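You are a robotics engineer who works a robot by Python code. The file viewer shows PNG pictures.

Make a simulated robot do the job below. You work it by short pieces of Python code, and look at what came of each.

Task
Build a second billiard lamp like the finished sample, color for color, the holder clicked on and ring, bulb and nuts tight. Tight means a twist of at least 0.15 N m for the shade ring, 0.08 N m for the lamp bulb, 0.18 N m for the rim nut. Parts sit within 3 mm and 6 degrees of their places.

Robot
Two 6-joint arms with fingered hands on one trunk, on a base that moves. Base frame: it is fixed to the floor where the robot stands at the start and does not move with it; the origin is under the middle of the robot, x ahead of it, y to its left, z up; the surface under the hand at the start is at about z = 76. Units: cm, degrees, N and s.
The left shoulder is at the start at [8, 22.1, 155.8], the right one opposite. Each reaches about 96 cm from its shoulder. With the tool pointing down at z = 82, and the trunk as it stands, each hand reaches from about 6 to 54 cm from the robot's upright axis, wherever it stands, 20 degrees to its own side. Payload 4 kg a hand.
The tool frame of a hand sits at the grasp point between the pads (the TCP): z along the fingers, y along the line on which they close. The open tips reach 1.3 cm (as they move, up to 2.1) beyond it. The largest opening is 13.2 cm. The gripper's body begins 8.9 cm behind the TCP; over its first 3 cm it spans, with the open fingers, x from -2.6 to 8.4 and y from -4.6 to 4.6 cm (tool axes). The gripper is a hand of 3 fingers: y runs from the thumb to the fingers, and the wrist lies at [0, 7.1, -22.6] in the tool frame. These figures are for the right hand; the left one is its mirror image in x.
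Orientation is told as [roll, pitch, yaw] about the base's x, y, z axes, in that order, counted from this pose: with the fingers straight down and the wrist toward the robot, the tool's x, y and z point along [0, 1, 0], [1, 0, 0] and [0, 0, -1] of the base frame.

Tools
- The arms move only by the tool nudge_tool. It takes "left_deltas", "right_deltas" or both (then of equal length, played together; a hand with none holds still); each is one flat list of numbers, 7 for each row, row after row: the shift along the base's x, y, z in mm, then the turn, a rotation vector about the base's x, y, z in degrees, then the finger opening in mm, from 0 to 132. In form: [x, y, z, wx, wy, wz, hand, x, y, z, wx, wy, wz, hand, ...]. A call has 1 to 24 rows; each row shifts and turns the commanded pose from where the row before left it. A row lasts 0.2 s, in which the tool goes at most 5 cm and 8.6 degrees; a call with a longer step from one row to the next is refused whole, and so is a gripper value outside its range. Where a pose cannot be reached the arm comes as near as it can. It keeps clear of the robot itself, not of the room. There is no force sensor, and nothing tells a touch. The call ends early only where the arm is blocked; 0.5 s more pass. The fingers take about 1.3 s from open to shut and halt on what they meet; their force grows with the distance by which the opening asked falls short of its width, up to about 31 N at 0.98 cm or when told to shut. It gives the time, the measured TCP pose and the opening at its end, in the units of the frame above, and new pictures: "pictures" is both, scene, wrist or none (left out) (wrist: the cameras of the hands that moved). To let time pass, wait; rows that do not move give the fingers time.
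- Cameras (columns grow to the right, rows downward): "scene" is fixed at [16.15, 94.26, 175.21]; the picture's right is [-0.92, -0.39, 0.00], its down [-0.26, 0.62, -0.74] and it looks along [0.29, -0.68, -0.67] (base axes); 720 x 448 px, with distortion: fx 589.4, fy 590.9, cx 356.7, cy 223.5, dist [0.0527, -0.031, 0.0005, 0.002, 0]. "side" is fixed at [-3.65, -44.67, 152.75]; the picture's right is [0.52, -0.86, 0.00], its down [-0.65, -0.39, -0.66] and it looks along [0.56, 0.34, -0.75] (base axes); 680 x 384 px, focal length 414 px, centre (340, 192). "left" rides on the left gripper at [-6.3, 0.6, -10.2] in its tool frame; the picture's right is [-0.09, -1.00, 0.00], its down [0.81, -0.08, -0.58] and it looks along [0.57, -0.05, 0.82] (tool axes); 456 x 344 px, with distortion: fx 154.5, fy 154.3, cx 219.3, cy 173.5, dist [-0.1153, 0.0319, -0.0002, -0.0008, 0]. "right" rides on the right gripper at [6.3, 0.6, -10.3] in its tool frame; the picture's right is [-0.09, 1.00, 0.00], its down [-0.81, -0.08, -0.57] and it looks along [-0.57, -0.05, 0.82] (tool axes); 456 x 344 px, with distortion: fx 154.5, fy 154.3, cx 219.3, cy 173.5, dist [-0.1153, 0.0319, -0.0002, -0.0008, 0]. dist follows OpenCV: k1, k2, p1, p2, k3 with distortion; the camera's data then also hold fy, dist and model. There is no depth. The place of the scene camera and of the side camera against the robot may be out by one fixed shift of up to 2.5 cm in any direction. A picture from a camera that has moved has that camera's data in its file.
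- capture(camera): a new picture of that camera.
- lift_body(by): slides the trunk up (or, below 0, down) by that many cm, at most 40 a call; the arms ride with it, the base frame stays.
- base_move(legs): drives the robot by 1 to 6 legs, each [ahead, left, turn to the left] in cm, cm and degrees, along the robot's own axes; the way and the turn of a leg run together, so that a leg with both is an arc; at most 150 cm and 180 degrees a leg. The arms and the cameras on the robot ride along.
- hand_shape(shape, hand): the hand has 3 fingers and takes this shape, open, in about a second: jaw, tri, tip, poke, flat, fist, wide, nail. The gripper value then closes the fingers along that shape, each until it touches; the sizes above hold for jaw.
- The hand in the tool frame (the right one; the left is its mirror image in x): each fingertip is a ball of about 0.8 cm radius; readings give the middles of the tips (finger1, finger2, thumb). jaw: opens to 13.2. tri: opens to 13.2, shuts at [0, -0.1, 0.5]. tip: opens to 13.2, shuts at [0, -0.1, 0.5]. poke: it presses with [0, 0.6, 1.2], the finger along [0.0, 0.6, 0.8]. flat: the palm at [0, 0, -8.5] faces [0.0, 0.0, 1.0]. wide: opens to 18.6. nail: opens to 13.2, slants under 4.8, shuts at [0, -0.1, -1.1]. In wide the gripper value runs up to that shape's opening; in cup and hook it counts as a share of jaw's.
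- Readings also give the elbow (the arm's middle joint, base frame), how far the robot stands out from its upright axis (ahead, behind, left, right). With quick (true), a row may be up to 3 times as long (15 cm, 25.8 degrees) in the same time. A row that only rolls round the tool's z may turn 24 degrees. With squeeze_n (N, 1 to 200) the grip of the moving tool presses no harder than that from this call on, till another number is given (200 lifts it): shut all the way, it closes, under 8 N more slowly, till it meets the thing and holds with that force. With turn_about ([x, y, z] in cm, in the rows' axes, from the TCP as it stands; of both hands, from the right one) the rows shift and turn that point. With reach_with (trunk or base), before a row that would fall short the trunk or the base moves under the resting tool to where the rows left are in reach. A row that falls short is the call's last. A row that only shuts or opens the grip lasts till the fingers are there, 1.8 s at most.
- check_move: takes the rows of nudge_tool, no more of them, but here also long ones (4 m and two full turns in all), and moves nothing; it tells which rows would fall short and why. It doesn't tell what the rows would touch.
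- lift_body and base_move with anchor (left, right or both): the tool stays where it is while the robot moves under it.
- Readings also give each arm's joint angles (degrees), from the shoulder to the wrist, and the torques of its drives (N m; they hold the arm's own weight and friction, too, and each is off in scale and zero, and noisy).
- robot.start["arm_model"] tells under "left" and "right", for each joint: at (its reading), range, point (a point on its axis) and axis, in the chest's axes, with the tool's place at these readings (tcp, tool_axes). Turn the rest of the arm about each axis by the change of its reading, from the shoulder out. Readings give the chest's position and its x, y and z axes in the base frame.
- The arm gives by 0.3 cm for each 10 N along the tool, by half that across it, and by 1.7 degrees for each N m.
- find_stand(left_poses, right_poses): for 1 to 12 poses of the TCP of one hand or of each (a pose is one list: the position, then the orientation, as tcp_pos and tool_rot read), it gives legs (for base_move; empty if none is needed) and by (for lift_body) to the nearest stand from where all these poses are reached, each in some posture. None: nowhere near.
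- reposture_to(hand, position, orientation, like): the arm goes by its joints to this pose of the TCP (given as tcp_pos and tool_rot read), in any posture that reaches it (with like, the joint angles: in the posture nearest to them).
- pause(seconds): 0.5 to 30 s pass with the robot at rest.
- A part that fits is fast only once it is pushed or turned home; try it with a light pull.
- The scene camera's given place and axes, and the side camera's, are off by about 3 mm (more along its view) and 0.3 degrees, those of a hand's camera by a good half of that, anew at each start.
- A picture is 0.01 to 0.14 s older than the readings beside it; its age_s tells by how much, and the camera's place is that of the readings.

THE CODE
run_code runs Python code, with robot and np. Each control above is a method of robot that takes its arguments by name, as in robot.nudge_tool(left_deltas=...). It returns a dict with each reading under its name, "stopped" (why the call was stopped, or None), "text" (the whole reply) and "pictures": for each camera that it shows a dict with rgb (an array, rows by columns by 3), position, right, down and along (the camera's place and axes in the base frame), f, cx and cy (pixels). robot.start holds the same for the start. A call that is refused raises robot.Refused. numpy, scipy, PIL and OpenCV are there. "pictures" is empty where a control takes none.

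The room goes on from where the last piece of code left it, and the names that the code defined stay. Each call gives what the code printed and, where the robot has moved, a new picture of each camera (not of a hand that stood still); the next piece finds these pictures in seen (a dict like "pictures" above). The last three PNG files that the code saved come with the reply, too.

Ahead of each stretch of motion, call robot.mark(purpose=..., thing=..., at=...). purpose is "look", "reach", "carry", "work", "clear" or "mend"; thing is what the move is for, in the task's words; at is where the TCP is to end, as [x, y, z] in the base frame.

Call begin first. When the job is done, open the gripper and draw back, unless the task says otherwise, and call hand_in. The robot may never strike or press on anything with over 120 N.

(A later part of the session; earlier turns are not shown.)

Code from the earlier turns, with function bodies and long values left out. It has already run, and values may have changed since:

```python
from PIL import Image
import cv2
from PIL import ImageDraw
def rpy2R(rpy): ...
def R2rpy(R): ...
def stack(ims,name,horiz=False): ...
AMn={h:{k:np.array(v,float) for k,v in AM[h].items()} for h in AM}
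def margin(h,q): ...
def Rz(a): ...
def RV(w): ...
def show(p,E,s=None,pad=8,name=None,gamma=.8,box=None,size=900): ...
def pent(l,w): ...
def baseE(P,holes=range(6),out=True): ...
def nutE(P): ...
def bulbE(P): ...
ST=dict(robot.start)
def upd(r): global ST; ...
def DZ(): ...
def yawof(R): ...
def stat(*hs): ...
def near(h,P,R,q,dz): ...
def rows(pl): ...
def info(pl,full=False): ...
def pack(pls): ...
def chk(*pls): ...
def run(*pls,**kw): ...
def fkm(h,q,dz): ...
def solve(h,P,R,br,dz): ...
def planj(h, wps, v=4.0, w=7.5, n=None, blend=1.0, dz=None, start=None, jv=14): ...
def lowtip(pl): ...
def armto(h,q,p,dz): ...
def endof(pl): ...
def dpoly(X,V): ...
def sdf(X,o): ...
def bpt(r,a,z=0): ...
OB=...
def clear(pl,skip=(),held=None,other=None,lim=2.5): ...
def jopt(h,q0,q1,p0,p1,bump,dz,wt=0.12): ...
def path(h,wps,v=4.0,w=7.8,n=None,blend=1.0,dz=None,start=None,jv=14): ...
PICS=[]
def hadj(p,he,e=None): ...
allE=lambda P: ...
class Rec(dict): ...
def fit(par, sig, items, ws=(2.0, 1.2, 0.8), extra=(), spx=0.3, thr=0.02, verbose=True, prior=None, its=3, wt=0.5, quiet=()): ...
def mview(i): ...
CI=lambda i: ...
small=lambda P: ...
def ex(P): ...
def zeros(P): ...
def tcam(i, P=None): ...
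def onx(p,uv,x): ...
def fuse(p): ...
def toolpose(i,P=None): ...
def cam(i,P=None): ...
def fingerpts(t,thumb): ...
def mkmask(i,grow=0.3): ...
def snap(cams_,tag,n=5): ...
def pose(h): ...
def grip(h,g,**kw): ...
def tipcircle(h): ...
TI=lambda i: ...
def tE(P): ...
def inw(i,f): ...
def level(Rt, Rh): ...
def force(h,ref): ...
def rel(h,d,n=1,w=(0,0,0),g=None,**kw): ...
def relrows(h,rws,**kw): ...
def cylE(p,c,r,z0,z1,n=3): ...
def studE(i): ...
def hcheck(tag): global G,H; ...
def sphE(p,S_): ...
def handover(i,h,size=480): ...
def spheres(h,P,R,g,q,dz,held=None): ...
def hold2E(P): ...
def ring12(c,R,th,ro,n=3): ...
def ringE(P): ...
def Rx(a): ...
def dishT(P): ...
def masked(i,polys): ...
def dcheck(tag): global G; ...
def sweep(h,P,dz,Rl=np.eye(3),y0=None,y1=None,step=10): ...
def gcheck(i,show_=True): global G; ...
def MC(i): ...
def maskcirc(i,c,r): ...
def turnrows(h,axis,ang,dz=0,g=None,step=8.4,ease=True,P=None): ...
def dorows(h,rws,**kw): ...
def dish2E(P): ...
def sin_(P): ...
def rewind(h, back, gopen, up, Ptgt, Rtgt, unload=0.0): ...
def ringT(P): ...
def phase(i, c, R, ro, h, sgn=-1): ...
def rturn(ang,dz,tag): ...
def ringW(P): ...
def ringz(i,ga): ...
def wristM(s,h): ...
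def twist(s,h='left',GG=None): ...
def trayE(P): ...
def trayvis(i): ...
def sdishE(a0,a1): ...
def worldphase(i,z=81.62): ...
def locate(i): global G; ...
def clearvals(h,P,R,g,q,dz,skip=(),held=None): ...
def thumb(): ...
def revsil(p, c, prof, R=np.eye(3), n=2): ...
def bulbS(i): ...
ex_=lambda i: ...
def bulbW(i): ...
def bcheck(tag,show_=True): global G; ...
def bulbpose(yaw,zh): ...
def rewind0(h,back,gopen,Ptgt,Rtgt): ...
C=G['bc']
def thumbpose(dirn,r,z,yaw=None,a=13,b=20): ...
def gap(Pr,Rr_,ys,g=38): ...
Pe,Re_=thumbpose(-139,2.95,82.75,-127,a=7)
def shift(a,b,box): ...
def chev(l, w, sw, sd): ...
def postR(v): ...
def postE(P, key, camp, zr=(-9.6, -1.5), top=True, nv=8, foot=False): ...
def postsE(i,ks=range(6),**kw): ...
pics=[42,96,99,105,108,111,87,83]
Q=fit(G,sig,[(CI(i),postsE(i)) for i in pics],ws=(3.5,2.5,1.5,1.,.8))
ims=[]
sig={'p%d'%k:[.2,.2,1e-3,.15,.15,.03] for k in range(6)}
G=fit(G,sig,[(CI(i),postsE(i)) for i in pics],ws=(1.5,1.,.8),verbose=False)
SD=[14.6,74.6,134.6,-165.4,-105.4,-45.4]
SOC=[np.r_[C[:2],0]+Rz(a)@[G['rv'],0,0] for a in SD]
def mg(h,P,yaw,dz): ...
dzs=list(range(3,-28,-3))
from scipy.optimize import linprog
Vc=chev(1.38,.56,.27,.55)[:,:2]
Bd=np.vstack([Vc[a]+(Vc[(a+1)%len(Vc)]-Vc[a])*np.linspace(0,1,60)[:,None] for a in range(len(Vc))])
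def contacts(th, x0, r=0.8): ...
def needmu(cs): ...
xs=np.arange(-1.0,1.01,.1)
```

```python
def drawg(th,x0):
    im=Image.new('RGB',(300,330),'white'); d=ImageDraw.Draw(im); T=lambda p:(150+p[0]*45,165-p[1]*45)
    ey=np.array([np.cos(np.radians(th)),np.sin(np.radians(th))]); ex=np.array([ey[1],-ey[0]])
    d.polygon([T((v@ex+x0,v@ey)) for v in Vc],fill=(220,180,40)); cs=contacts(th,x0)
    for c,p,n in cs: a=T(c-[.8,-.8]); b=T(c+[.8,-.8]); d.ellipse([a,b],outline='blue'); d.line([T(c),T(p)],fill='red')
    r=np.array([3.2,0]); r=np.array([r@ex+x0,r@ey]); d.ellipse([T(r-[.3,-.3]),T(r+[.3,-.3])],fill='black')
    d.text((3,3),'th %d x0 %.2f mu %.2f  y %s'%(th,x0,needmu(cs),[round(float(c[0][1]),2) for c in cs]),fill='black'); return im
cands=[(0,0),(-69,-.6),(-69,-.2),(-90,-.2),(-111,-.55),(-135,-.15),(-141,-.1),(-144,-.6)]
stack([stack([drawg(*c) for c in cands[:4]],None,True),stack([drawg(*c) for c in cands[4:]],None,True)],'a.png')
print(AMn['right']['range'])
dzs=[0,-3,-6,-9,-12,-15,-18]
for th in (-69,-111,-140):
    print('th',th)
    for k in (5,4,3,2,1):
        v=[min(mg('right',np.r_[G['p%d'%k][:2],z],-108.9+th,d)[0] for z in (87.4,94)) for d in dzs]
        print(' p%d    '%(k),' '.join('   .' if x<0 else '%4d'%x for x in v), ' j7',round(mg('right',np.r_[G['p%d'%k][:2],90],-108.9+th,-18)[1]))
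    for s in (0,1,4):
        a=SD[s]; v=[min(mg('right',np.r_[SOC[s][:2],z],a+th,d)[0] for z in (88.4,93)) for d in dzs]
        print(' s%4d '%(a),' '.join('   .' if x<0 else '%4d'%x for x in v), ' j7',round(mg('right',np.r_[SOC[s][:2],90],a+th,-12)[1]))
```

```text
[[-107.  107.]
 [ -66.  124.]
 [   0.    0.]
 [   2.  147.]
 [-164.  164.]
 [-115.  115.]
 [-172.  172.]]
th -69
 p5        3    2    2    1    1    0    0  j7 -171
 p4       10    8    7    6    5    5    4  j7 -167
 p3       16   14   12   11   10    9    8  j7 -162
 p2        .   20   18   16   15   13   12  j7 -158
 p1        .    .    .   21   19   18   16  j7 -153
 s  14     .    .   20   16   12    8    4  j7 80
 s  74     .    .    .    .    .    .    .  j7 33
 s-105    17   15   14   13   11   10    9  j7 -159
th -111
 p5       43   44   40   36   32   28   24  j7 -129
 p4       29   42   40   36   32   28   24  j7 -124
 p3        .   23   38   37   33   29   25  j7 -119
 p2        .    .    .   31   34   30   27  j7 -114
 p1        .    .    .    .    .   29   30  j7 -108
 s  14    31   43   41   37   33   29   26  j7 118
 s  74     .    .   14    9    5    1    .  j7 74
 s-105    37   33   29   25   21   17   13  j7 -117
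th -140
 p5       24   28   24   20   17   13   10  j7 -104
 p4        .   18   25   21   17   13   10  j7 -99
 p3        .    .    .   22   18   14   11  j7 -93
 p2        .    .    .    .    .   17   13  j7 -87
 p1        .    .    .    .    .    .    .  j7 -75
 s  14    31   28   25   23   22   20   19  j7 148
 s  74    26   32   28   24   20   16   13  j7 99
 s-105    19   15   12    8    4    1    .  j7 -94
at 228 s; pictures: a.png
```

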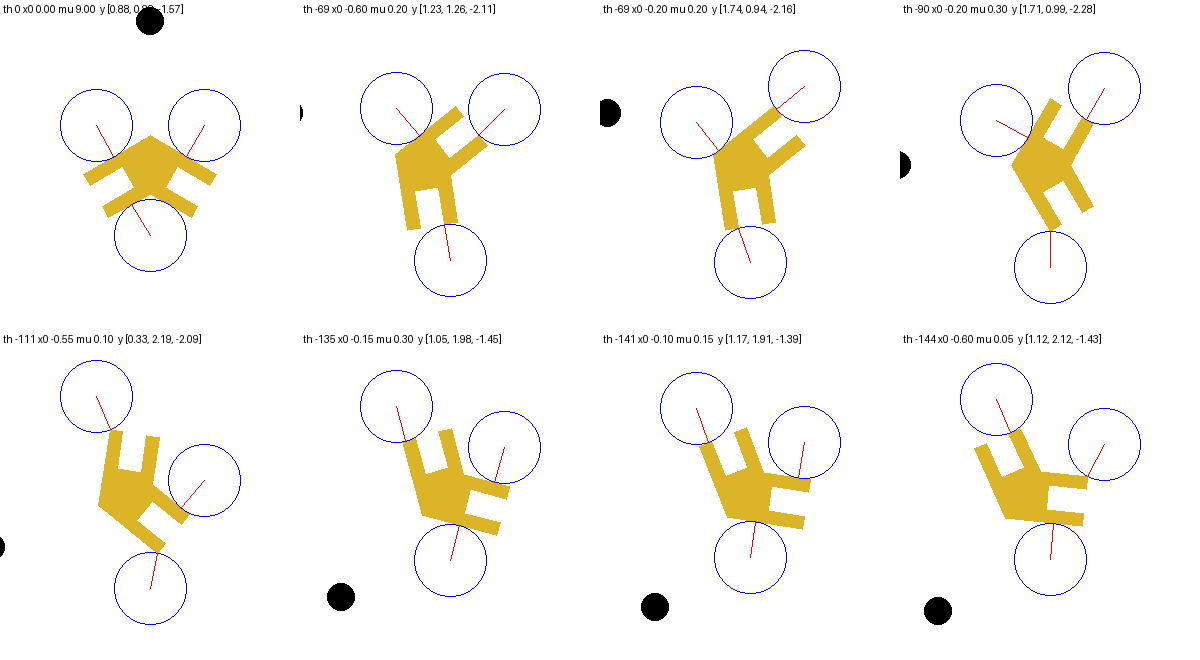

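```python
def contactsM(th,x0,r=.8,tol=.02):
    ey=np.array([np.cos(np.radians(th)),np.sin(np.radians(th))]); ex=np.array([ey[1],-ey[0]])
    X=Bd@ex+x0; Y=Bd@ey; out=[]
    for k,(xf_,sg) in enumerate(((1.2,1),(-1.2,1),(0,-1))):
        d=r*r-(X-xf_)**2; ok=d>0
        if not ok.any(): return None
        yy=np.where(ok,sg*Y+np.sqrt(np.maximum(d,0)),-9); j=yy.argmax(); c=np.array([xf_,sg*yy[j]]); js=[j]
        far=np.hypot(X-X[j],Y-Y[j])>.45
        if far.any():
            j2=np.where(far,yy,-9).argmax()
            if yy[j2]>yy[j]-tol: js.append(j2)
        for j in js: p=np.array([X[j],Y[j]]); out.append((k,c,p,(p-c)/np.linalg.norm(p-c)))
    return out
def needmuM(cs):
    for mu in (0,.05,.1,.15,.2,.25,.3,.4,.5,.6,.7,.8):
        cols=[]
        for k,c,p,n in cs:
            t=np.array([-n[1],n[0]])
            for sg in (1,-1):
                f=n+sg*mu*t; e=np.zeros(5); e[k]=f[1]*(-1 if k<2 else 1); e[3]=f[0]; e[4]=p[0]*f[1]-p[1]*f[0]; cols.append(e)
        if linprog(np.zeros(len(cols)),A_eq=np.array(cols).T,b_eq=[.5,.5,1,0,0],bounds=(0,None)).status==0: return mu
    return 9
eq=[]
for th in range(0,181,4):
    xs=np.arange(-1.2,1.2,.01); dv=[]
    for x0 in xs:
        cs=contacts(th,x0); dv.append(np.nan if cs is None else cs[0][0][1]-cs[1][0][1])
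    dv=np.array(dv)
    for j in np.where((dv[:-1]*dv[1:]<=0)&(np.abs(dv[:-1]-dv[1:])<.2))[0]:
        cs=contacts(th,xs[j]); r=np.array([3.2*np.sin(np.radians(th))+xs[j],3.2*np.cos(np.radians(th))])
        print(th,'x0 %.2f'%xs[j],'yf %.2f yt %.2f'%(cs[0][0][1],cs[2][0][1]),'mu',needmuM(contactsM(th,xs[j])),'near',[needmuM(contactsM(th+a,xs[j]+b)) if contactsM(th+a,xs[j]+b) else None for a,b in ((4,0),(-4,0),(0,.1),(0,-.1))],'rod',r.round(1))
```

```text
0 x0 -0.01 yf 0.87 yt -1.58 mu 0.05 near [9, 9, 9, 9] rod [-0.   3.2]
4 x0 0.08 yf 0.88 yt -1.59 mu 9 near [9, 9, 0.7, 9] rod [0.3 3.2]
8 x0 0.16 yf 0.91 yt -1.60 mu 9 near [9, 0.7, 0.5, 9] rod [0.6 3.2]
12 x0 0.23 yf 0.96 yt -1.62 mu 9 near [9, 0.2, 0.25, 9] rod [0.9 3.1]
16 x0 0.30 yf 1.03 yt -1.65 mu 9 near [9, 9, 9, 9] rod [1.2 3.1]
20 x0 0.35 yf 1.10 yt -1.70 mu 9 near [9, 9, 9, 9] rod [1.4 3. ]
24 x0 0.40 yf 1.18 yt -1.76 mu 9 near [9, 9, 9, 9] rod [1.7 2.9]
28 x0 0.48 yf 1.25 yt -1.80 mu 9 near [9, 9, 9, 9] rod [2.  2.8]
32 x0 0.56 yf 1.29 yt -1.84 mu 9 near [9, 9, 9, 9] rod [2.3 2.7]
36 x0 0.64 yf 1.30 yt -1.89 mu 9 near [9, 9, 9, 9] rod [2.5 2.6]
40 x0 0.68 yf 1.29 yt -1.99 mu 9 near [9, 9, 9, 9] rod [2.7 2.5]
44 x0 0.69 yf 1.27 yt -2.08 mu 9 near [0.6, 9, 9, 0.7] rod [2.9 2.3]
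48 x0 0.68 yf 1.26 yt -2.15 mu 0.6 near [0.5, 9, 9, 0.4] rod [3.1 2.1]
52 x0 0.64 yf 1.24 yt -2.19 mu 0.5 near [0.4, 0.5, 0.6, 0.4] rod [3.2 2. ]
56 x0 0.62 yf 1.23 yt -2.20 mu 0.4 near [0.5, 0.5, 0.5, 0.5] rod [3.3 1.8]
60 x0 0.60 yf 1.22 yt -2.18 mu 0.5 near [0.1, 0.5, 0.25, 0.4] rod [3.4 1.6]
64 x0 0.56 yf 1.21 yt -2.15 mu 0.5 near [0.2, 0.4, 0.1, 0.3] rod [3.4 1.4]
68 x0 0.57 yf 1.23 yt -2.12 mu 0.2 near [0.05, 0.1, 0.2, 0.4] rod [3.5 1.2]
72 x0 0.58 yf 1.27 yt -2.09 mu 0.05 near [0.05, 0.2, 0.25, 0.15] rod [3.6 1. ]
76 x0 0.57 yf 1.31 yt -2.06 mu 0.05 near [0.8, 0.05, 0.15, 0.6] rod [3.7 0.8]
80 x0 0.56 yf 1.35 yt -2.11 mu 0.8 near [0.8, 9, 9, 0.5] rod [3.7 0.6]
84 x0 0.55 yf 1.42 yt -2.14 mu 0.8 near [9, 0.7, 0.8, 0.7] rod [3.7 0.3]
88 x0 0.52 yf 1.48 yt -2.19 mu 9 near [0.6, 0.8, 9, 0.6] rod [3.7 0.1]
92 x0 0.48 yf 1.54 yt -2.24 mu 0.5 near [0.4, 0.8, 0.7, 0.4] rod [ 3.7 -0.1]
96 x0 0.42 yf 1.59 yt -2.24 mu 0.3 near [0.2, 0.4, 0.4, 0.4] rod [ 3.6 -0.3]
100 x0 0.36 yf 1.67 yt -2.21 mu 0.3 near [0.2, 0.3, 0.15, 0.3] rod [ 3.5 -0.6]
104 x0 0.28 yf 1.72 yt -2.13 mu 0.4 near [0.5, 0.3, 0.2, 0.7] rod [ 3.4 -0.8]
108 x0 0.20 yf 1.77 yt -2.00 mu 0.7 near [0.7, 0.6, 0.5, 9] rod [ 3.2 -1. ]
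112 x0 0.13 yf 1.82 yt -1.83 mu 0.8 near [0.7, 9, 0.7, 9] rod [ 3.1 -1.2]
116 x0 0.06 yf 1.84 yt -1.68 mu 0.7 near [9, 0.8, 0.8, 0.8] rod [ 2.9 -1.4]
120 x0 -0.01 yf 1.85 yt -1.56 mu 9 near [9, 0.8, 9, 0.8] rod [ 2.8 -1.6]
124 x0 -0.07 yf 1.85 yt -1.48 mu 0.8 near [0.8, 9, 0.8, 0.8] rod [ 2.6 -1.8]
128 x0 -0.14 yf 1.83 yt -1.41 mu 0.7 near [0.7, 0.8, 0.8, 0.6] rod [ 2.4 -2. ]
132 x0 -0.21 yf 1.79 yt -1.36 mu 0.6 near [0.5, 0.6, 0.6, 0.5] rod [ 2.2 -2.1]
136 x0 -0.29 yf 1.73 yt -1.33 mu 0.6 near [0.4, 0.6, 0.5, 0.5] rod [ 1.9 -2.3]
140 x0 -0.37 yf 1.66 yt -1.32 mu 0.5 near [0.4, 0.5, 0.4, 0.4] rod [ 1.7 -2.5]
144 x0 -0.43 yf 1.61 yt -1.32 mu 0.4 near [0.3, 0.4, 0.4, 0.5] rod [ 1.5 -2.6]
148 x0 -0.49 yf 1.54 yt -1.33 mu 0.5 near [0.5, 0.4, 0.4, 0.7] rod [ 1.2 -2.7]
152 x0 -0.53 yf 1.48 yt -1.34 mu 0.6 near [0.5, 0.6, 0.5, 9] rod [ 1.  -2.8]
156 x0 -0.53 yf 1.44 yt -1.34 mu 0.5 near [0.5, 0.6, 0.5, 9] rod [ 0.8 -2.9]
160 x0 -0.37 yf 1.53 yt -1.39 mu 0.6 near [0.6, 0.6, 0.6, 0.6] rod [ 0.7 -3. ]
164 x0 -0.22 yf 1.64 yt -1.42 mu 9 near [9, 0.5, 9, 0.5] rod [ 0.7 -3.1]
168 x0 -0.16 yf 1.75 yt -1.43 mu 0.8 near [0.7, 9, 0.8, 9] rod [ 0.5 -3.1]
172 x0 -0.13 yf 1.83 yt -1.44 mu 0.7 near [0.4, 0.8, 0.5, 0.8] rod [ 0.3 -3.2]
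176 x0 -0.08 yf 1.90 yt -1.44 mu 0.4 near [0.15, 0.6, 0.2, 0.5] rod [ 0.1 -3.2]
180 x0 -0.01 yf 1.92 yt -1.45 mu 0.05 near [0.2, 0.2, 0.15, 0.15] rod [-0.  -3.2]
at 228 s; pictures: none, as the robot has not moved
```

```python
def gpose(vx,apex,th,ztop,depth=.95,tilt=-1.2):
    # tool pose for a post whose vertex is at vx
    x0,yc,w={0:(0,-.355,7.5),70:(.575,-.425,16.5),99:(.375,-.285,21.7)}[abs(th)]; x0=x0*np.sign(th)
    ey=Rz(apex+th)@[1,0,0]; ex=Rz(apex+th-90)@[1,0,0]
    R=rpy2R([0,0,apex+th])@Rx(tilt); mid=np.r_[vx[:2],ztop-depth]-ex*x0+ey*yc
    return mid-R@[0,-.05,.46],R
def mgp(h,P,R,dz,up=(0,6)):
    o=[]
    for u in up:
        q=solve(h,P+[0,0,u],R,0,dz); o.append(-99 if q is None else margin(h,q))
    return min(o)
dzs=[3,1.5,0,-1.5,-3,-4.5,-6,-7.5,-9,-10.5,-12,-13.5,-15,-16.5]
print('          ',' '.join('%4.0f'%d for d in dzs))
for h,ths in (('right',(0,-70,-99,70)),('left',(0,))):
  for th in ths:
    print(h,'th',th)
    for k in range(6):
        P,R=gpose(G['p%d'%k],-108.9,th,88.06); v=[mgp(h,P,R,d) for d in dzs]
        if max(v)>0: print('  p%d      '%(k),' '.join('   .' if x<0 else '%4d'%x for x in v), ' j7',round(solve(h,P,R,0,-18)[6]))
    for s in range(6):
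        P,R=gpose(SOC[s],SD[s],th,88.95); v=[mgp(h,P,R,d,(0,4)) for d in dzs]
        if max(v)>0: print('  s%4d   '%(SD[s]),' '.join('   .' if x<0 else '%4d'%x for x in v), ' j7',round(solve(h,P,R,0,-15)[6]))
```

```text
3    2    0   -2   -3   -4   -6   -8   -9  -10  -12  -14  -15  -16
right th 0
  p0          .    .    .    .    .    .    .    .    .    .    .    .    .   20  j7 121
  p1          .    .    .    .    .    .    .    .    .   20   29   35   39   39  j7 123
  p2          .    .    .    .    .    .   21   30   37   41   40   38   36   34  j7 123
  p3          .    .    .    .   26   34   40   41   39   37   35   33   31   29  j7 121
  p4          .    .   25   34   40   41   39   37   35   33   31   29   27   25  j7 119
  p5         18   30   38   41   39   37   34   32   30   29   27   25   23   21  j7 117
  s 134      28   26   24   22   19   18   16   14   12   10    8    6    5    3  j7 -95
  s-165      23   22   21   20   20   19   18   17   16   16   15   14   14   13  j7 -156
  s-105      47   45   43   40   38   36   34   32   30   28   26   24   22   20  j7 126
  s -45       .   17   16   13   11    8    6    4    2    0    .    .    .    .  j7 72
right th -70
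  p0          .    .    .    .    .    .    .    .    .    .    .    .   24   24  j7 -144
  p1          .    .    .    .    .    .    .    .   23   22   21   20   20   19  j7 -150
  p2          .    .    .    .   16   21   20   19   18   17   16   16   15   14  j7 -155
  p3          .    .   18   17   16   15   14   14   13   12   12   11   11   10  j7 -160
  p4         14   13   12   11   10   10    9    8    8    7    7    7    6    6  j7 -164
  p5          7    6    5    5    4    4    4    3    3    3    2    2    2    1  j7 -169
  s  14       .    .    .    .    .   23   21   19   16   14   12   10    9    7  j7 84
  s 134       .    1    .    .    .    .    .    .    .    .    .    .    .    .  j7 -29
  s-165      22   20   18   16   14   12   10    9    7    5    3    1    .    .  j7 -95
  s-105      20   20   19   18   17   16   15   15   14   13   13   12   12   11  j7 -158
  s -45      51   49   48   46   45   43   42   41   39   36   34   32   30   28  j7 133
right th -99
  p1          .    .    .    .    .    .    .    .    .    .   22   30   35   38  j7 -118
  p2          .    .    .    .    .    .   20   29   36   41   41   39   37   35  j7 -124
  p3          .    .    .   18   30   37   42   45   43   41   39   37   35   33  j7 -129
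  p4          .   24   33   40   45   44   43   41   40   39   38   36   34   32  j7 -134
  p5         33   40   43   42   40   39   38   36   35   34   33   32   31   30  j7 -138
  s  14       .    .   22   32   38   38   35   33   31   29   27   25   24   22  j7 109
  s  74       .    .    .    .    .   12   10    7    5    2    0    .    .    .  j7 65
  s-165       8    5    3    1    .    .    .    .    .    .    .    .    .    .  j7 -71
  s-105      49   47   45   43   41   39   36   34   32   30   28   26   24   22  j7 -130
  s -45      13   12   12   11   10   10    9    9    8    8    7    7    6    6  j7 164
right th 70
  p3          .    .    .    .    .    .    .    .    .    .    .    .    0    .  j7 56
  p4          .    .    .    .    .    .    .    .    .    1    .    .    .    .  j7 57
  p5          .    .    .    .    .    .    .    0    .    .    .    .    .    .  j7 55
  s  14       .    .    .    .    .    .    .    .    5    2    0    .    .    .  j7 -57
  s  74       .   23   33   37   34   32   30   28   26   24   22   20   18   17  j7 -104
  s 134      18   17   16   16   15   14   13   13   12   12   11   10   10    9  j7 -160
  s-165      48   45   43   41   39   37   35   33   31   29   26   24   22   20  j7 128
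  s-105       9    6    4    2    .    .    .    .    .    .    .    .    .    .  j7 69
left th 0
  p0          .    .    .    .    .    .    .    .    .    .   22   23   21   19  j7 -92
  p1          .    .    .    .    .    .    .    .    .    .   22   21   19   17  j7 -88
  p2          .    .    .    .    .    .    .    .    .    .   17   18   16   14  j7 -85
  p3          .    .    .    .    .    .    .    .    .    .    .   17   15   13  j7 -80
  p4          .    .    .    .    .    .    .    .    .    .    .    .   10   12  j7 -75
  s  74      23   21   19   17   15   13   11    9    7    5    3    1    0    .  j7 91
  s 134      33   32   30   29   28   27   26   25   24   23   22   22   21   20  j7 148
  s-165      49   47   45   43   40   38   36   34   32   30   28   25   23   21  j7 -130
  s-105      18   15   13   10    8    6    4    2    0    .    .    .    .    .  j7 -78
at 228 s; pictures: none, as the robot has not moved
```

```python
def hullpost(c,a): return (pent(1.40,.57)@Rz(a).T+np.r_[c[:2],0])[:,:2]
def setpost(name,c,a,ztop):
    OB[name]=('p',[v for v in hullpost(c,a)],ztop); OB[name+'pin']=('c',np.array(c[:2]),ztop+.9,.2)
for k in range(6): OB.pop('post%d'%(k+1),None); setpost('p%d'%k,G['p%d'%k],-108.9,88.06)
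OB['bulb2']=('c',C[:2].copy(),88.45,2.25)
OB['rodL']=('c',bpt(12.7,0),91.5,.3); OB['rodR']=('c',bpt(12.7,180),91.5,.3)
def room(h,P,R,g,dz,skip=()):
    cv,_=clearvals(h,P,R,g,solve(h,P,R,0,dz),dz,skip=skip); return {k:round(v,2) for k,v in cv.items() if v<1.3}
for k,th,g in ((5,0,16),(5,-99,32),(5,-70,27),(4,-99,32),(3,-99,32),(1,-99,32),(1,-70,27)):
    P,R=gpose(G['p%d'%k],-108.9,th,88.06); print('pick',k,th,room('right',P,R,g,-5 if k>1 else -13.5,('p%d'%k,'p%dpin'%k)))
for s,th,g in ((4,-99,32),(4,-70,27),(1,-99,32),(5,0,18),(0,-99,32)):
    P,R=gpose(SOC[s],SD[s],th,88.95); print('place',SD[s],th,room('right',P,R,g,-5))
for k in (0,2):
    P,R=gpose(G['p%d'%k],-108.9,0,88.06); print('pick L',k,room('left',P,R,18,-13.5,('p%d'%k,'p%dpin'%k)))
print(ST['trunk travel left (down, up)'])
```

```text
pick 5 0 {'G2': 1.0, 'p4': 0.03, 'p4pin': -0.23}
pick 5 -99 {}
pick 5 -70 {}
pick 4 -99 {}
pick 3 -99 {}
pick 1 -99 {}
pick 1 -70 {}
place -105.4 -99 {}
place -105.4 -70 {}
place 74.6 -99 {}
place -45.4 0 {}
place 14.6 -99 {}
pick L 0 {'p1': 0.19, 'p1pin': 0.81}
pick L 2 {'p1': -0.06, 'p1pin': -0.31, 'p3': 0.12, 'p3pin': 0.75}
[-81.3, 2.7]
at 228 s; pictures: none, as the robot has not moved
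```

```python
Pl,Rl=pose('left'); Pr,Rr=pose('right'); print(Pl,Pr)
# the right hand's commanded pose lies about 0.55 below where it stands
P5,R5=gpose(G['p5'],-108.9,-99,88.06)
stL=(Pl,Rl,np.array(ST['left_joint angles']),50)
pL=path('left',[(Pl+[0,0,4.5],Rl,50,'c',2.0),(Pl+[-1,3,10],Rl,50),([45,28,101],-120,30,'h')],v=3.5,start=stL)
Pw,Rw=thumbpose(-139,5.5,85.5,-127,a=7)
stR=(Pr-[0,0,.5],Rr,np.array(ST['right_joint angles']),132)
pR=path('right',[(Pr+[-.2,-.2,.6],Rr,132,'c',.8),(Pw,Rw,132,'c',2),([40,-10,96],rpy2R([0,0,-115])@RV([0,8,0]),80,'c'),(P5+[0,0,9.5],R5,32,'h',None,[0,0,3])],v=3.5,start=stR)
info(pL); info(pR); clear(pL,other=pR); clear(pR,other=pL)
for i in range(0,len(pR['P']),4): print(pR['P'][i].round(1),R2rpy(pR['R'][i]).round(0),round(pR['G'][i]),pR['q'][i].round(0))
for i in range(0,len(pL['P']),4): print(pL['P'][i].round(1),R2rpy(pL['R'][i]).round(0),round(pL['G'][i]),pL['q'][i].round(0))
```

```text
[50.19360165  3.86183551 86.84966798] [43.44244578 -3.86902025 81.50345911]
left 30 rows; max step 27.9 mm 7.7 deg min margin 4 max dq 9 end q [  -0.   -7.    0.  112.  -34.  -84. -123.] max tilt 31
right 44 rows; max step 33.9 mm 7.7 deg min margin 6 max dq 12 end q [ -15.   21.    0.   72.  -28.  -65. -132.] max tilt 33
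  clear left {'bulb2': (0.4, 'finger', 2), 'other': (0.6, 'finger/finger', 0)}
  clear right {'base': (1.8, 'finger', 0), 'rodR': (1.4, 'cam', 0), 'tray': (1.4, 'finger', 0), 'holder': (0.3, 'finger', 0), 'dish': (-0.5, 'finger', 0), 'ring2': (-0.6, 'finger', 0), 'bulb2': (-0.1, 'finger', 0), 'other': (0.6, 'finger/finger', 0)}
[43.4 -3.9 81. ] [  20.    8. -127.] 132 [-33.  -9.   0.  76.   3. -15. 151.]
[41.9 -5.4 84.7] [  20.    7. -127.] 130 [-31. -15.   0.  88.   5. -23. 148.]
[40.2 -9.8 95.5] [   9.   -1. -113.] 82 [-16. -17.   0. 112.  28. -65. 120.]
[ 42.  -10.2  97.3] [ 10.  -8. -84.] 74 [-14. -10.   0. 110.  30. -87.  96.]
[ 45.5 -10.3  98.5] [ 13. -16. -55.] 68 [ -14.   -5.    0.  107.   27. -101.   69.]
[ 49.8 -10.5  99.1] [ 11. -27. -26.] 62 [ -14.   -0.    0.  103.   16. -107.   38.]
[ 53.3 -10.6  99.3] [  2. -33.   8.] 57 [ -14.    4.    0.   99.    2. -109.    6.]
[ 55.6 -10.9  99.3] [ -9. -29.  42.] 52 [ -14.    8.    0.   94.  -12. -108.  -26.]
[ 56.8 -11.5  99.2] [-11. -19.  72.] 47 [ -15.   12.    0.   89.  -24. -104.  -57.]
[ 58.2 -12.1  98.8] [ -7. -11. 101.] 41 [-15.  16.   0.  83. -30. -94. -86.]
[ 60.7 -12.3  97.9] [ -3.  -6. 130.] 36 [ -15.   19.    0.   77.  -30.  -79. -113.]
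[ 63.6 -12.3  97.1] [  0.  -1. 152.] 32 [ -15.   21.    0.   72.  -28.  -65. -132.]
[50.2  3.9 86.8] [ 0. -1. 51.] 50 [-16.  19.   0.  57.  35. -93.  64.]
[49.8  5.1 93.5] [ 0. -1. 51.] 50 [ -14.   15.    0.   75.   36. -105.   70.]
[51.4  8.3 96.6] [ -8. -12.  35.] 48 [ -13.    9.    0.   88.   27. -110.   51.]
[52.8 10.  97.4] [ -8. -27.   8.] 46 [ -13.    5.    0.   94.   11. -109.   20.]
[51.7 12.2 98.1] [  4. -31. -26.] 44 [ -13.    2.    0.   99.   -5. -109.  -12.]
[48.9 15.8 98.4] [ 12. -20. -57.] 41 [ -12.   -1.    0.  103.  -22. -109.  -45.]
[45.9 20.5 99.4] [  7.  -6. -83.] 38 [ -10.   -3.    0.  107.  -36. -105.  -79.]
[ 45.1  26.1 100.8] [   1.   -1. -112.] 32 [  -3.   -5.    0.  111.  -36.  -90. -114.]
at 228 s; pictures: none, as the robot has not moved
```

```python
stR=(np.array([43.41,-3.99,81.13]),Re_,np.array(ST['right_joint angles']),132)
pR=path('right',[(Pr+[-.2,-.2,.7],Re_,132,'c',.8),(Pw,Rw,132,'c',2),([40,-10,96],rpy2R([0,0,-115])@RV([0,8,0]),80,'c'),(P5+[0,0,9.5],R5,32,'h',None,[0,0,3])],v=3.5,start=stR)
robot.mark(purpose='clear',thing='lamp bulb',at=[45,28,101])
grip('left',50,squeeze_n=8)
robot.mark(purpose='reach',thing='first post',at=[float(x) for x in P5])
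run(pL,pR)
upd(robot.lift_body(by=-5)); stat()
i1,i2,i3=snap(['right','left','scene'],'over p5')
```

```text
left width 4.93 tips [[-1.14, 3.31, 0.55], [1.23, 3.28, 0.52], [-0.06, -3.43, 0.37]] tcp [50.31, 3.95, 86.82] [0.1, -1.2, 51.1]
  left at [ 45.08  28.16 100.95] [-0.1, -0.3, -120.5] err [ 0.08  0.16 -0.05] [-0.2  0.2 -0.5] w 3.19
  right at [ 63.76 -12.18  96.91] [0.1, -1.4, 152.1] err [ 0.18  0.09 -0.16] [0.  0.2 0. ] w 3.2
left tcp [45.1, 28.03, 96.1] rot [-0.1, -0.3, -120.5] w 3.19 jaw tips [[-1.25, 2.34, 0.48], [1.21, 2.33, 0.54], [0.04, -2.48, 0.29]] 
    q [-0.1, -6.9, 0.0, 112.2, -33.8, -83.7, -123.0] tq [0.67, 7.24, 1.53, 8.77, -0.41, 0.34, 0.08]
right tcp [63.76, -12.11, 92.12] rot [0.1, -1.3, 152.1] w 3.2 jaw tips [[1.25, 2.45, 0.57], [-1.12, 2.43, 0.45], [-0.04, -2.46, 0.41]] 
    q [-14.7, 21.1, 0.0, 71.4, -28.0, -64.7, -131.6] tq [0.7, 13.34, -0.62, 10.15, -0.4, 0.21, -0.04]
clock 240.5 dz -4.9 base [-0.05, 0.17, 0.0]
pics [(119, 'right'), (120, 'left'), (121, 'scene')]
at 241 s; pictures: scene, right, left, side
```

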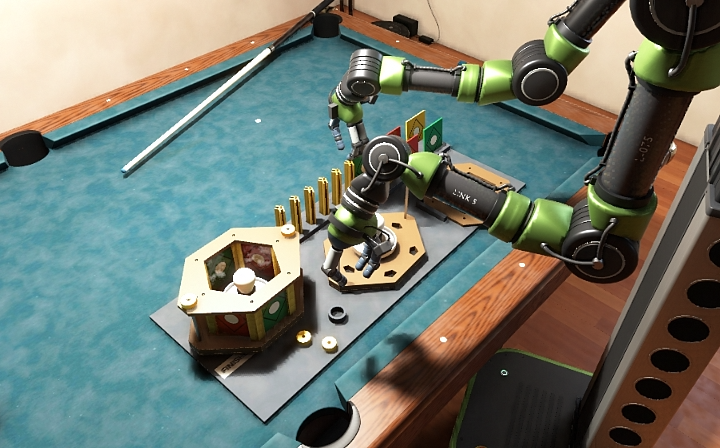

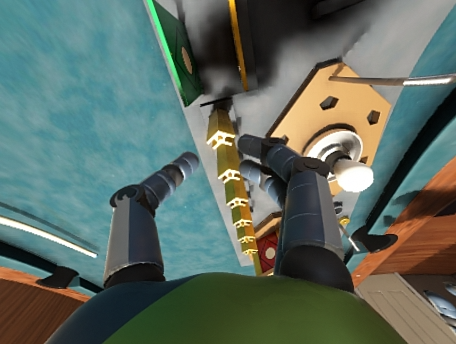

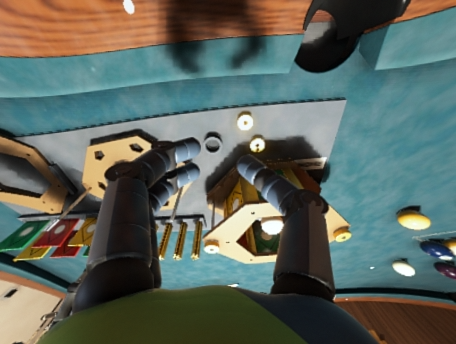

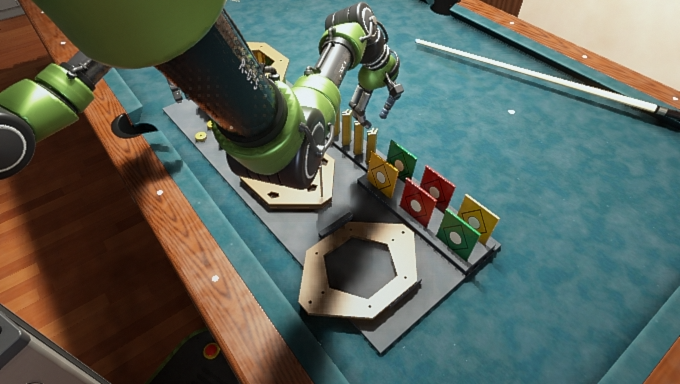

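```python
locate(i1); print(G['e%d'%i1].round(2))
Qb=fit(G,dict(bc=[.3,.3,.01],bth=2.),[(MC(i1),baseE),(CI(i3),baseE)],verbose=True)
G['vb']=np.r_[C[:2],86.56]; G['vt']=np.zeros(2)
def bpart(i): return lambda Q_:bulbW(i)(Q_)[bulbW(i)(G)[:,2]>83.6]
Qv=fit(G,dict(vb=.15),[(CI(i1),bpart(i1))],ws=(1.5,1,.8))
Q=fit(G,{'p5':[.15,.15,3,.5,.5,.05],'p4':[.15,.15,3,.5,.5,.05],'p3':[.15,.15,3,.5,.5,.05]},[(CI(i1),postsE(i1,(3,4,5),zr=(-3,-.5),nv=3))],ws=(1.5,1,.8))
stack([show(cam(i1),postsE(i1,(3,4,5),zr=(-9.6,-.5))(Q),size=800,gamma=1.3),show(cam(i1),np.vstack([bpart(i1)(Qv),baseE(G)]),size=800)],'a.png',True)
```

```text
[ 0.02 -0.01  0.   -0.   -0.01  0.01]
n,med: 95:0.09 160:0.07
   bc [50.3   3.86 79.  ] +- [0.01 0.01 0.01]
   bth 74.559 +- [0.08]
n,med: 20:0.25
   vb [50.33  3.91 86.56] +- [0.07 0.11 0.08]
n,med: 71:0.27
   p5 [ 6.3200e+01 -1.2440e+01 -1.1022e+02  1.4000e-01 -4.0000e-02  8.8070e+01] +- [0.03 0.02 1.35 0.47 0.46 0.05]
   p4 [  64.74   -8.08 -108.91    0.16   -0.13   88.07] +- [0.04 0.04 1.75 0.49 0.47 0.05]
   p3 [ 6.6240e+01 -3.7100e+00 -1.0894e+02  0.0000e+00  9.0000e-02  8.8070e+01] +- [0.04 0.05 1.86 0.49 0.46 0.05]
at 241 s; pictures: a.png
```

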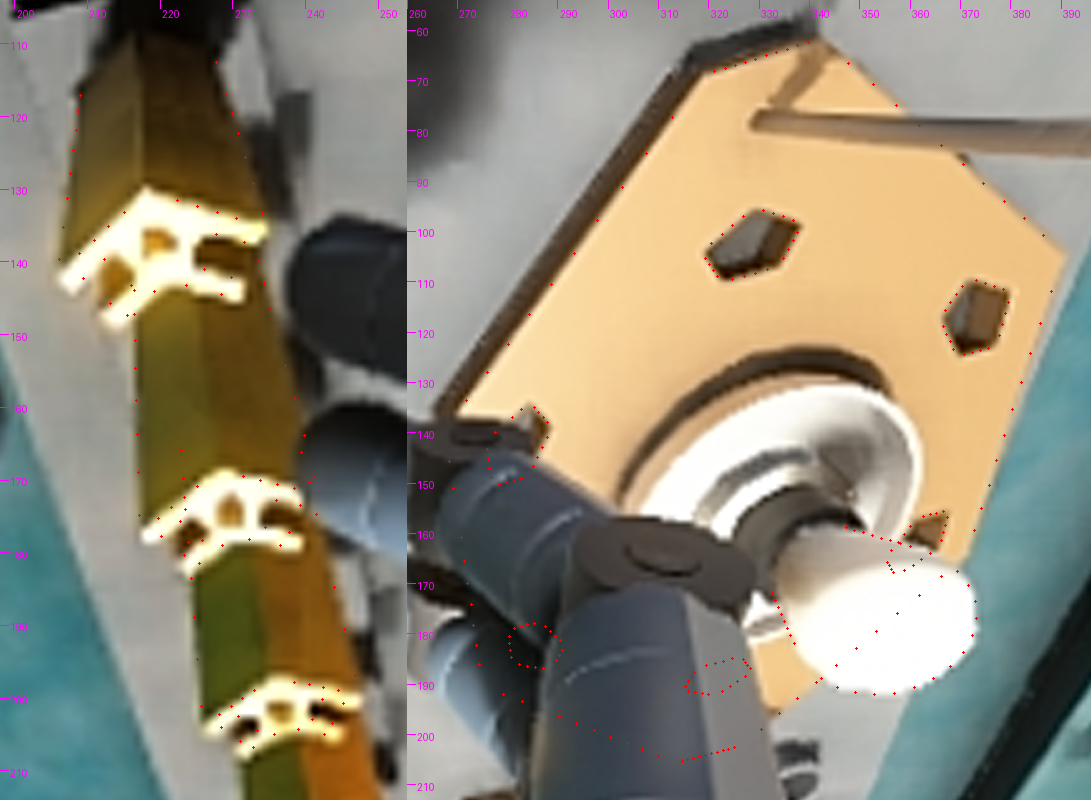

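```python
G['p5']=np.r_[Q['p5'][:2],-109.5,0,0,88.06]; G['p4'][:2]=(G['p4'][:2]+Q['p4'][:2])/2; G['p3'][:2]=(G['p3'][:2]+Q['p3'][:2])/2
P5,R5=gpose(G['p5'],G['p5'][2],-99,88.06)
robot.mark(purpose='reach',thing='first post',at=[float(x) for x in P5])
pl=path('right',[(P5+[0,0,2],R5,32),(P5,R5,32)],v=1.6); clear(pl,skip=('p5','p5pin')); run(pl)
i,=snap(['right'],'at p5'); locate(i)
Q=fit(G,{'p5':[.15,.15,3,.2,.2,.03]},[(CI(i),postsE(i,(5,),zr=(-9,-2),nv=6))],ws=(2,1.2,.8))
P,R=toolpose(i); Pn,Rn=gpose(Q['p5'],Q['p5'][2],-99,88.06); print('to go',(Pn-P).round(2),yawof(Rn)-yawof(R))
show(cam(i),postsE(i,(5,),zr=(-9.6,-.5))(Q),size=800,gamma=1.3,pad=30,name='a.png')
```

```text
clear right {'p4pin': (2.3, 'finger', 5), 'p4': (1.9, 'finger', 3), 'Y1': (2.4, 'finger', 5)}
  right at [ 63.64 -12.17  87.38] [-0.2, -1.1, 151.6] err [ 0.05  0.06 -0.19] [ 0.1 -0.2  0.1] w 3.2
pics [(122, 'right')]
n,med: 29:0.22
   p5 [ 6.3270e+01 -1.2390e+01 -1.0894e+02 -5.0000e-02 -1.0000e-02  8.8070e+01] +- [0.03 0.02 1.29 0.19 0.18 0.03]
to go [0.08 0.06 0.15] 0.45308632544035277
at 242 s; pictures: scene, right, side, a.png
```

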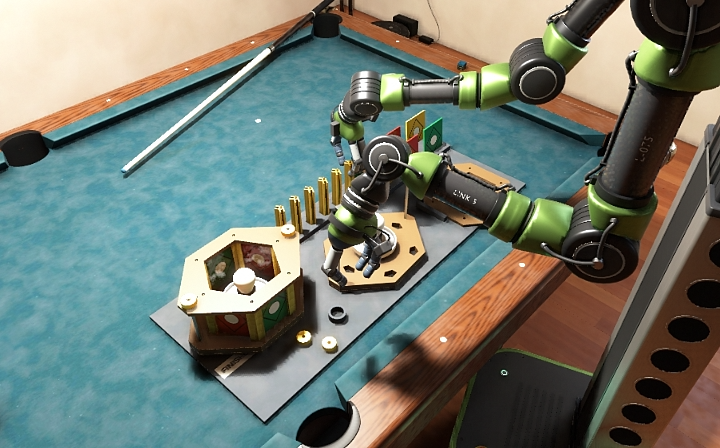

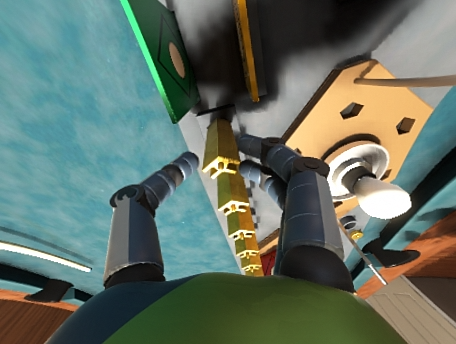

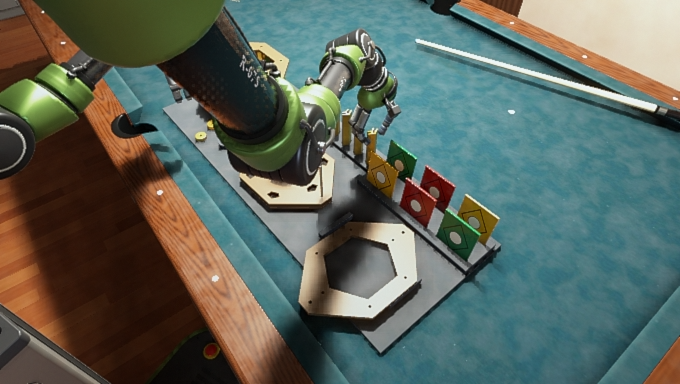

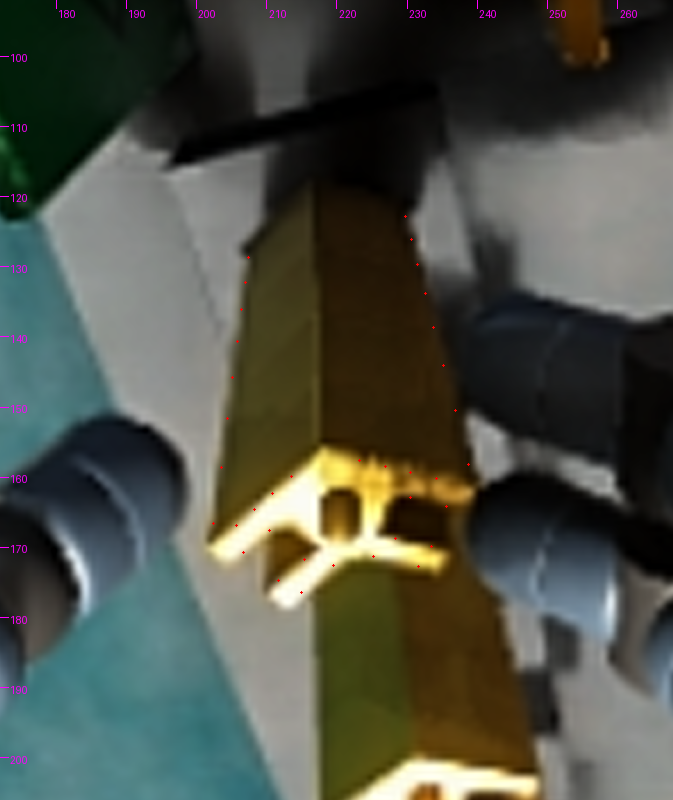

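```python
REFR=dict(ST)
relrows('right',[[.5,.4,0,0,0,.3,32],[0,0,0,0,0,0,0]],squeeze_n=7); print(ST['right_width'],ST['right_fingertips'])
i,=snap(['right'],'p5 gripped'); locate(i)
Q2=fit(Q|{k:G[k] for k in G if k not in Q or k[0]=='e'},{'p5':[.15,.15,5,1,1,.03]},[(CI(i),postsE(i,(5,),zr=(-9,-2),nv=6))],ws=(2,1.2,.8))
show(cam(i),postsE(i,(5,),zr=(-9.6,-.5))(Q2),size=800,gamma=1.0,pad=30,name='a.png')
```

```text
1.45 [[1.12, 0.47, 0.49], [-1.16, 1.91, 0.62], [0.01, -1.74, 0.36]]
pics [(123, 'right')]
n,med: 15:0.13
   p5 [  63.21  -12.33 -109.87   -0.62   -0.68   88.07] +- [0.06 0.03 2.22 0.58 0.55 0.03]
at 244 s; pictures: scene, right, side, a.png
```

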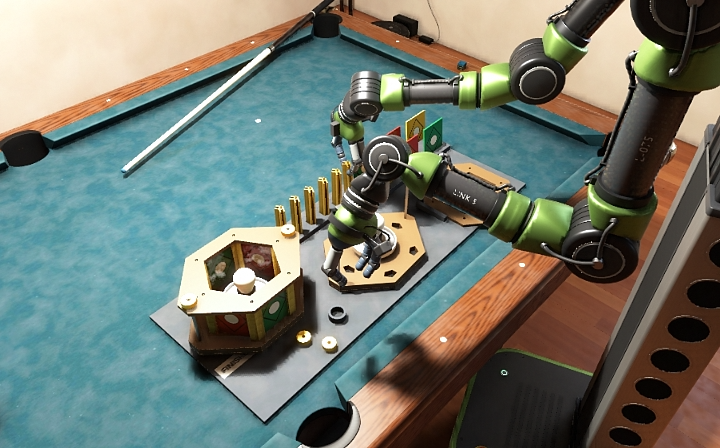

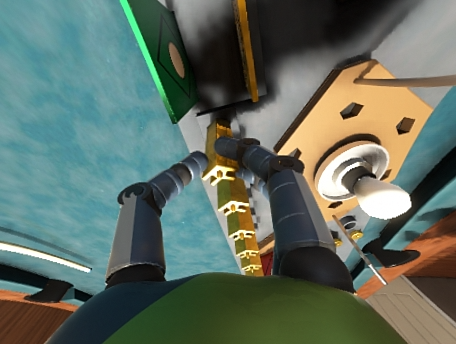

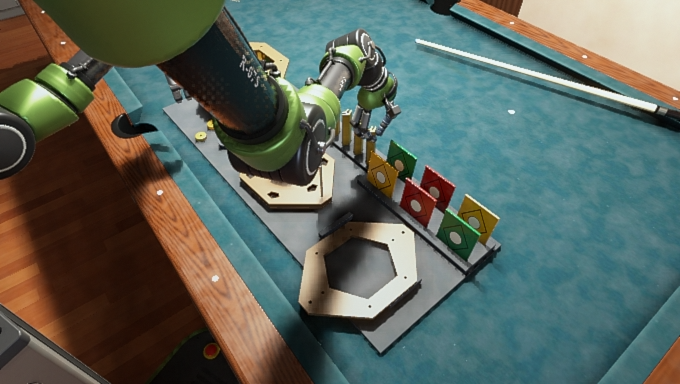

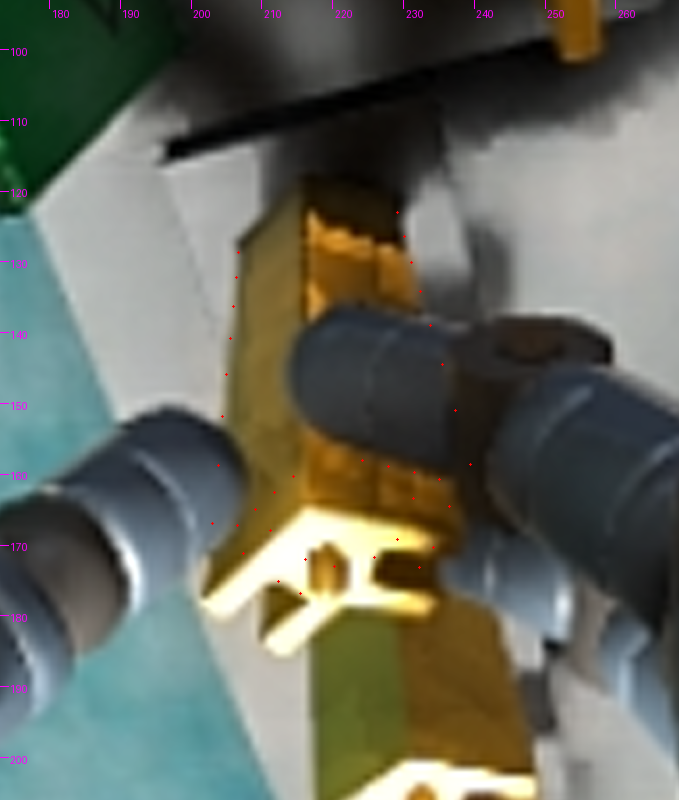

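```python
Q3=dict(G); Q3['p5']=np.r_[63.2+.3,-12.44+.6,-109.5,-3.2,1.6,88.06]
G5=G['p5'].copy(); G['p5']=Q3['p5'].copy()
Q3=fit(G,{'p5':[.3,.3,8,2,2,.05]},[(lambda P:{**cam(i,P),'mask':np.zeros((344,456),bool)},postsE(i,(5,),zr=(-9,-5),nv=5))],ws=(2.5,1.5,1,.8)); G['p5']=G5
im1=show(cam(i),postsE(i,(5,),zr=(-9.6,-.5))(Q3),size=600,gamma=1.0,pad=20)
ths=np.arange(-6,187,1.); xs=np.arange(-1.3,1.31,.02); U=np.full((len(ths),len(xs)),np.nan)
for a,th in enumerate(ths):
    ey=np.array([np.cos(np.radians(th)),np.sin(np.radians(th))]); ex=np.array([ey[1],-ey[0]]); X=Bd@ex; Y=Bd@ey; u=0
    for xf_,sg,w in ((1.2,1,.5),(-1.2,1,.5),(0,-1,1)):
        d=.64-(X[None]+xs[:,None]-xf_)**2; yy=np.where(d>0,sg*Y[None]+np.sqrt(np.maximum(d,0)),-9).max(1); u=u+w*np.where(yy<-8,np.nan,yy)
    U[a]=u
from scipy import ndimage
Uf=np.nan_to_num(U,nan=-1); mn=(ndimage.minimum_filter(Uf,size=(5,5))==Uf)&(Uf>0)
import heapq
def depth(a,b):
    u0=Uf[a,b]; seen_=set([(a,b)]); hp=[(u0,a,b)]; top=u0; n=0
    while hp:
        u,p_,q_=heapq.heappop(hp); top=max(top,u); n+=1
        if u<u0-.01: return top-u0,n,(ths[p_],round(xs[q_],2))
        for da in (-1,0,1):
            for db in (-1,0,1):
                k=(p_+da,q_+db)
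                if 0<=k[0]<len(ths) and 0<=k[1]<len(xs) and k not in seen_: seen_.add(k); heapq.heappush(hp,(Uf[k],)+k)
    return top-u0,n,None
for a,b in zip(*np.where(mn)):
    dp=depth(a,b)
    if dp[0]>.012: cs=contacts(ths[a],xs[b]); print('th %d x0 %.2f U %.2f depth %.3f cells %d'%(ths[a],xs[b],U[a,b],dp[0],dp[1]),dp[2],[round(float(c[0][1]),2) for c in cs])
col=cv2.applyColorMap((np.clip((np.nan_to_num(U,nan=0)-2.4)/1.6,0,1)*255).astype(np.uint8),cv2.COLORMAP_TURBO)[...,::-1]
im2=Image.fromarray(col).resize((len(xs)*4,len(ths)*4),Image.NEAREST); d=ImageDraw.Draw(im2)
for t in range(0,181,15): d.text((2,(t+6)*4-4),str(t),fill='white')
for x in (-1,-.5,0,.5,1): d.text(((x+1.3)*200-5,2),str(x),fill='white')
stack([im1,im2],'a.png',True)
```

```text
n,med: 26:0.18
   p5 [  63.59  -11.75 -110.44   -4.73    2.13   88.08] +- [0.05 0.04 1.94 0.69 0.51 0.05]
th 0 x0 0.00 U 2.45 depth 0.207 cells 701 (np.float64(35.0), np.float64(0.9)) [0.88, 0.88, -1.57]
at 244 s; pictures: a.png
```

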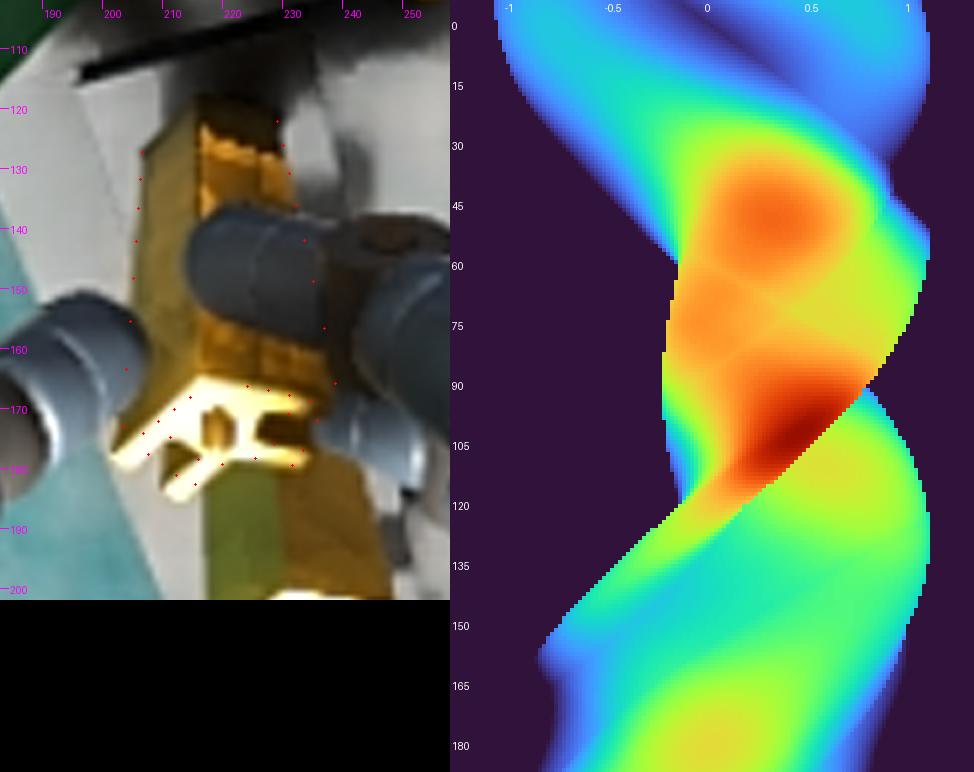

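```python
q=tcam(i); p=PICS[i]
tips=np.array(p['st']['right_fingertips']); ims=[]
def capsE(t,thumb,rr):
    J=fingerpts(t,thumb); E=[]
    for a in range(2):
        d=J[a+1]-J[a]; d/=np.linalg.norm(d)
        for f in np.linspace(0,1,6):
            X=J[a]+(J[a+1]-J[a])*f; v=X-q['position']; n=np.cross(v,d); n/=np.linalg.norm(n)
            E+=[np.r_[X+n*rr,d],np.r_[X-n*rr,d]]
    return np.array(E)
j=119; q=tcam(j); tips=np.array(PICS[j]['st']['right_fingertips'])
E=np.vstack([capsE(tips[0],0,.8),capsE(tips[1],0,.8),capsE(tips[2],1,.8)])
show(q,E,size=1200,pad=25,name='a.png')
for h in ('left','right'):
  for (ax_,ay_) in ((0,0),(2,0),(2,6),(2,-6),(5,0)):
    row=[]
    for d in np.arange(-2,-13,-1.):
        P,R=gpose(SOC[0],SD[0],0,88.95,depth=.7); R=R@Rx(-ax_)@RV([0,ay_,0])
        qs=[solve(h,P+[0,0,u],R,0,d) for u in (.3,1.7)]
        row.append('   .   ' if qs[0] is None else '%2d/%2d/%2d'%(margin(h,qs[0]),margin(h,qs[1]),qs[0][3]))
    print(h,ax_,ay_,' '.join(row))
```

```text
left 0 0    .    15/ 8/17 10/ 5/27  6/ 2/33  3/ 0/37  1/-1/41  0/-3/44 -2/-5/47 -4/-7/49 -6/-9/51 -8/-10/54
left 2 0 16/10/20 11/ 7/29  8/ 4/34  5/ 2/38  3/ 0/42  1/-1/45  0/-3/48 -2/-5/50 -4/-7/53 -6/-8/55 -8/-10/57
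left 2 6    .       .    12/ 6/22  8/ 3/29  4/ 1/34  2/-1/38  0/-3/42 -2/-5/45 -4/-7/47 -6/-8/50 -8/-10/52
left 2 -6 13/ 9/31 10/ 6/36  7/ 4/40  5/ 2/43  3/ 0/46  1/-1/49  0/-3/52 -2/-4/54 -4/-6/56 -5/-8/58 -7/-9/60
left 5 0 13/ 9/33 10/ 7/37  8/ 4/41  5/ 2/44  3/ 0/47  1/-1/50  0/-2/53 -2/-4/55 -3/-6/57 -5/-7/59 -7/-9/61
right 0 0    .       .       .       .       .       .       .       .       .       .       .   
right 2 0    .       .       .       .       .       .       .       .       .     6/ 0/19  1/-2/26
right 2 6    .       .       .       .       .       .       .       .     8/ 2/16  3/ 0/25  0/-3/30
right 2 -6    .       .       .       .       .       .       .       .       .       .     6/ 0/14
right 5 0    .       .       .       .       .       .       .     8/ 3/23  4/ 0/29  1/-1/34  0/-4/37
at 244 s; pictures: a.png
```

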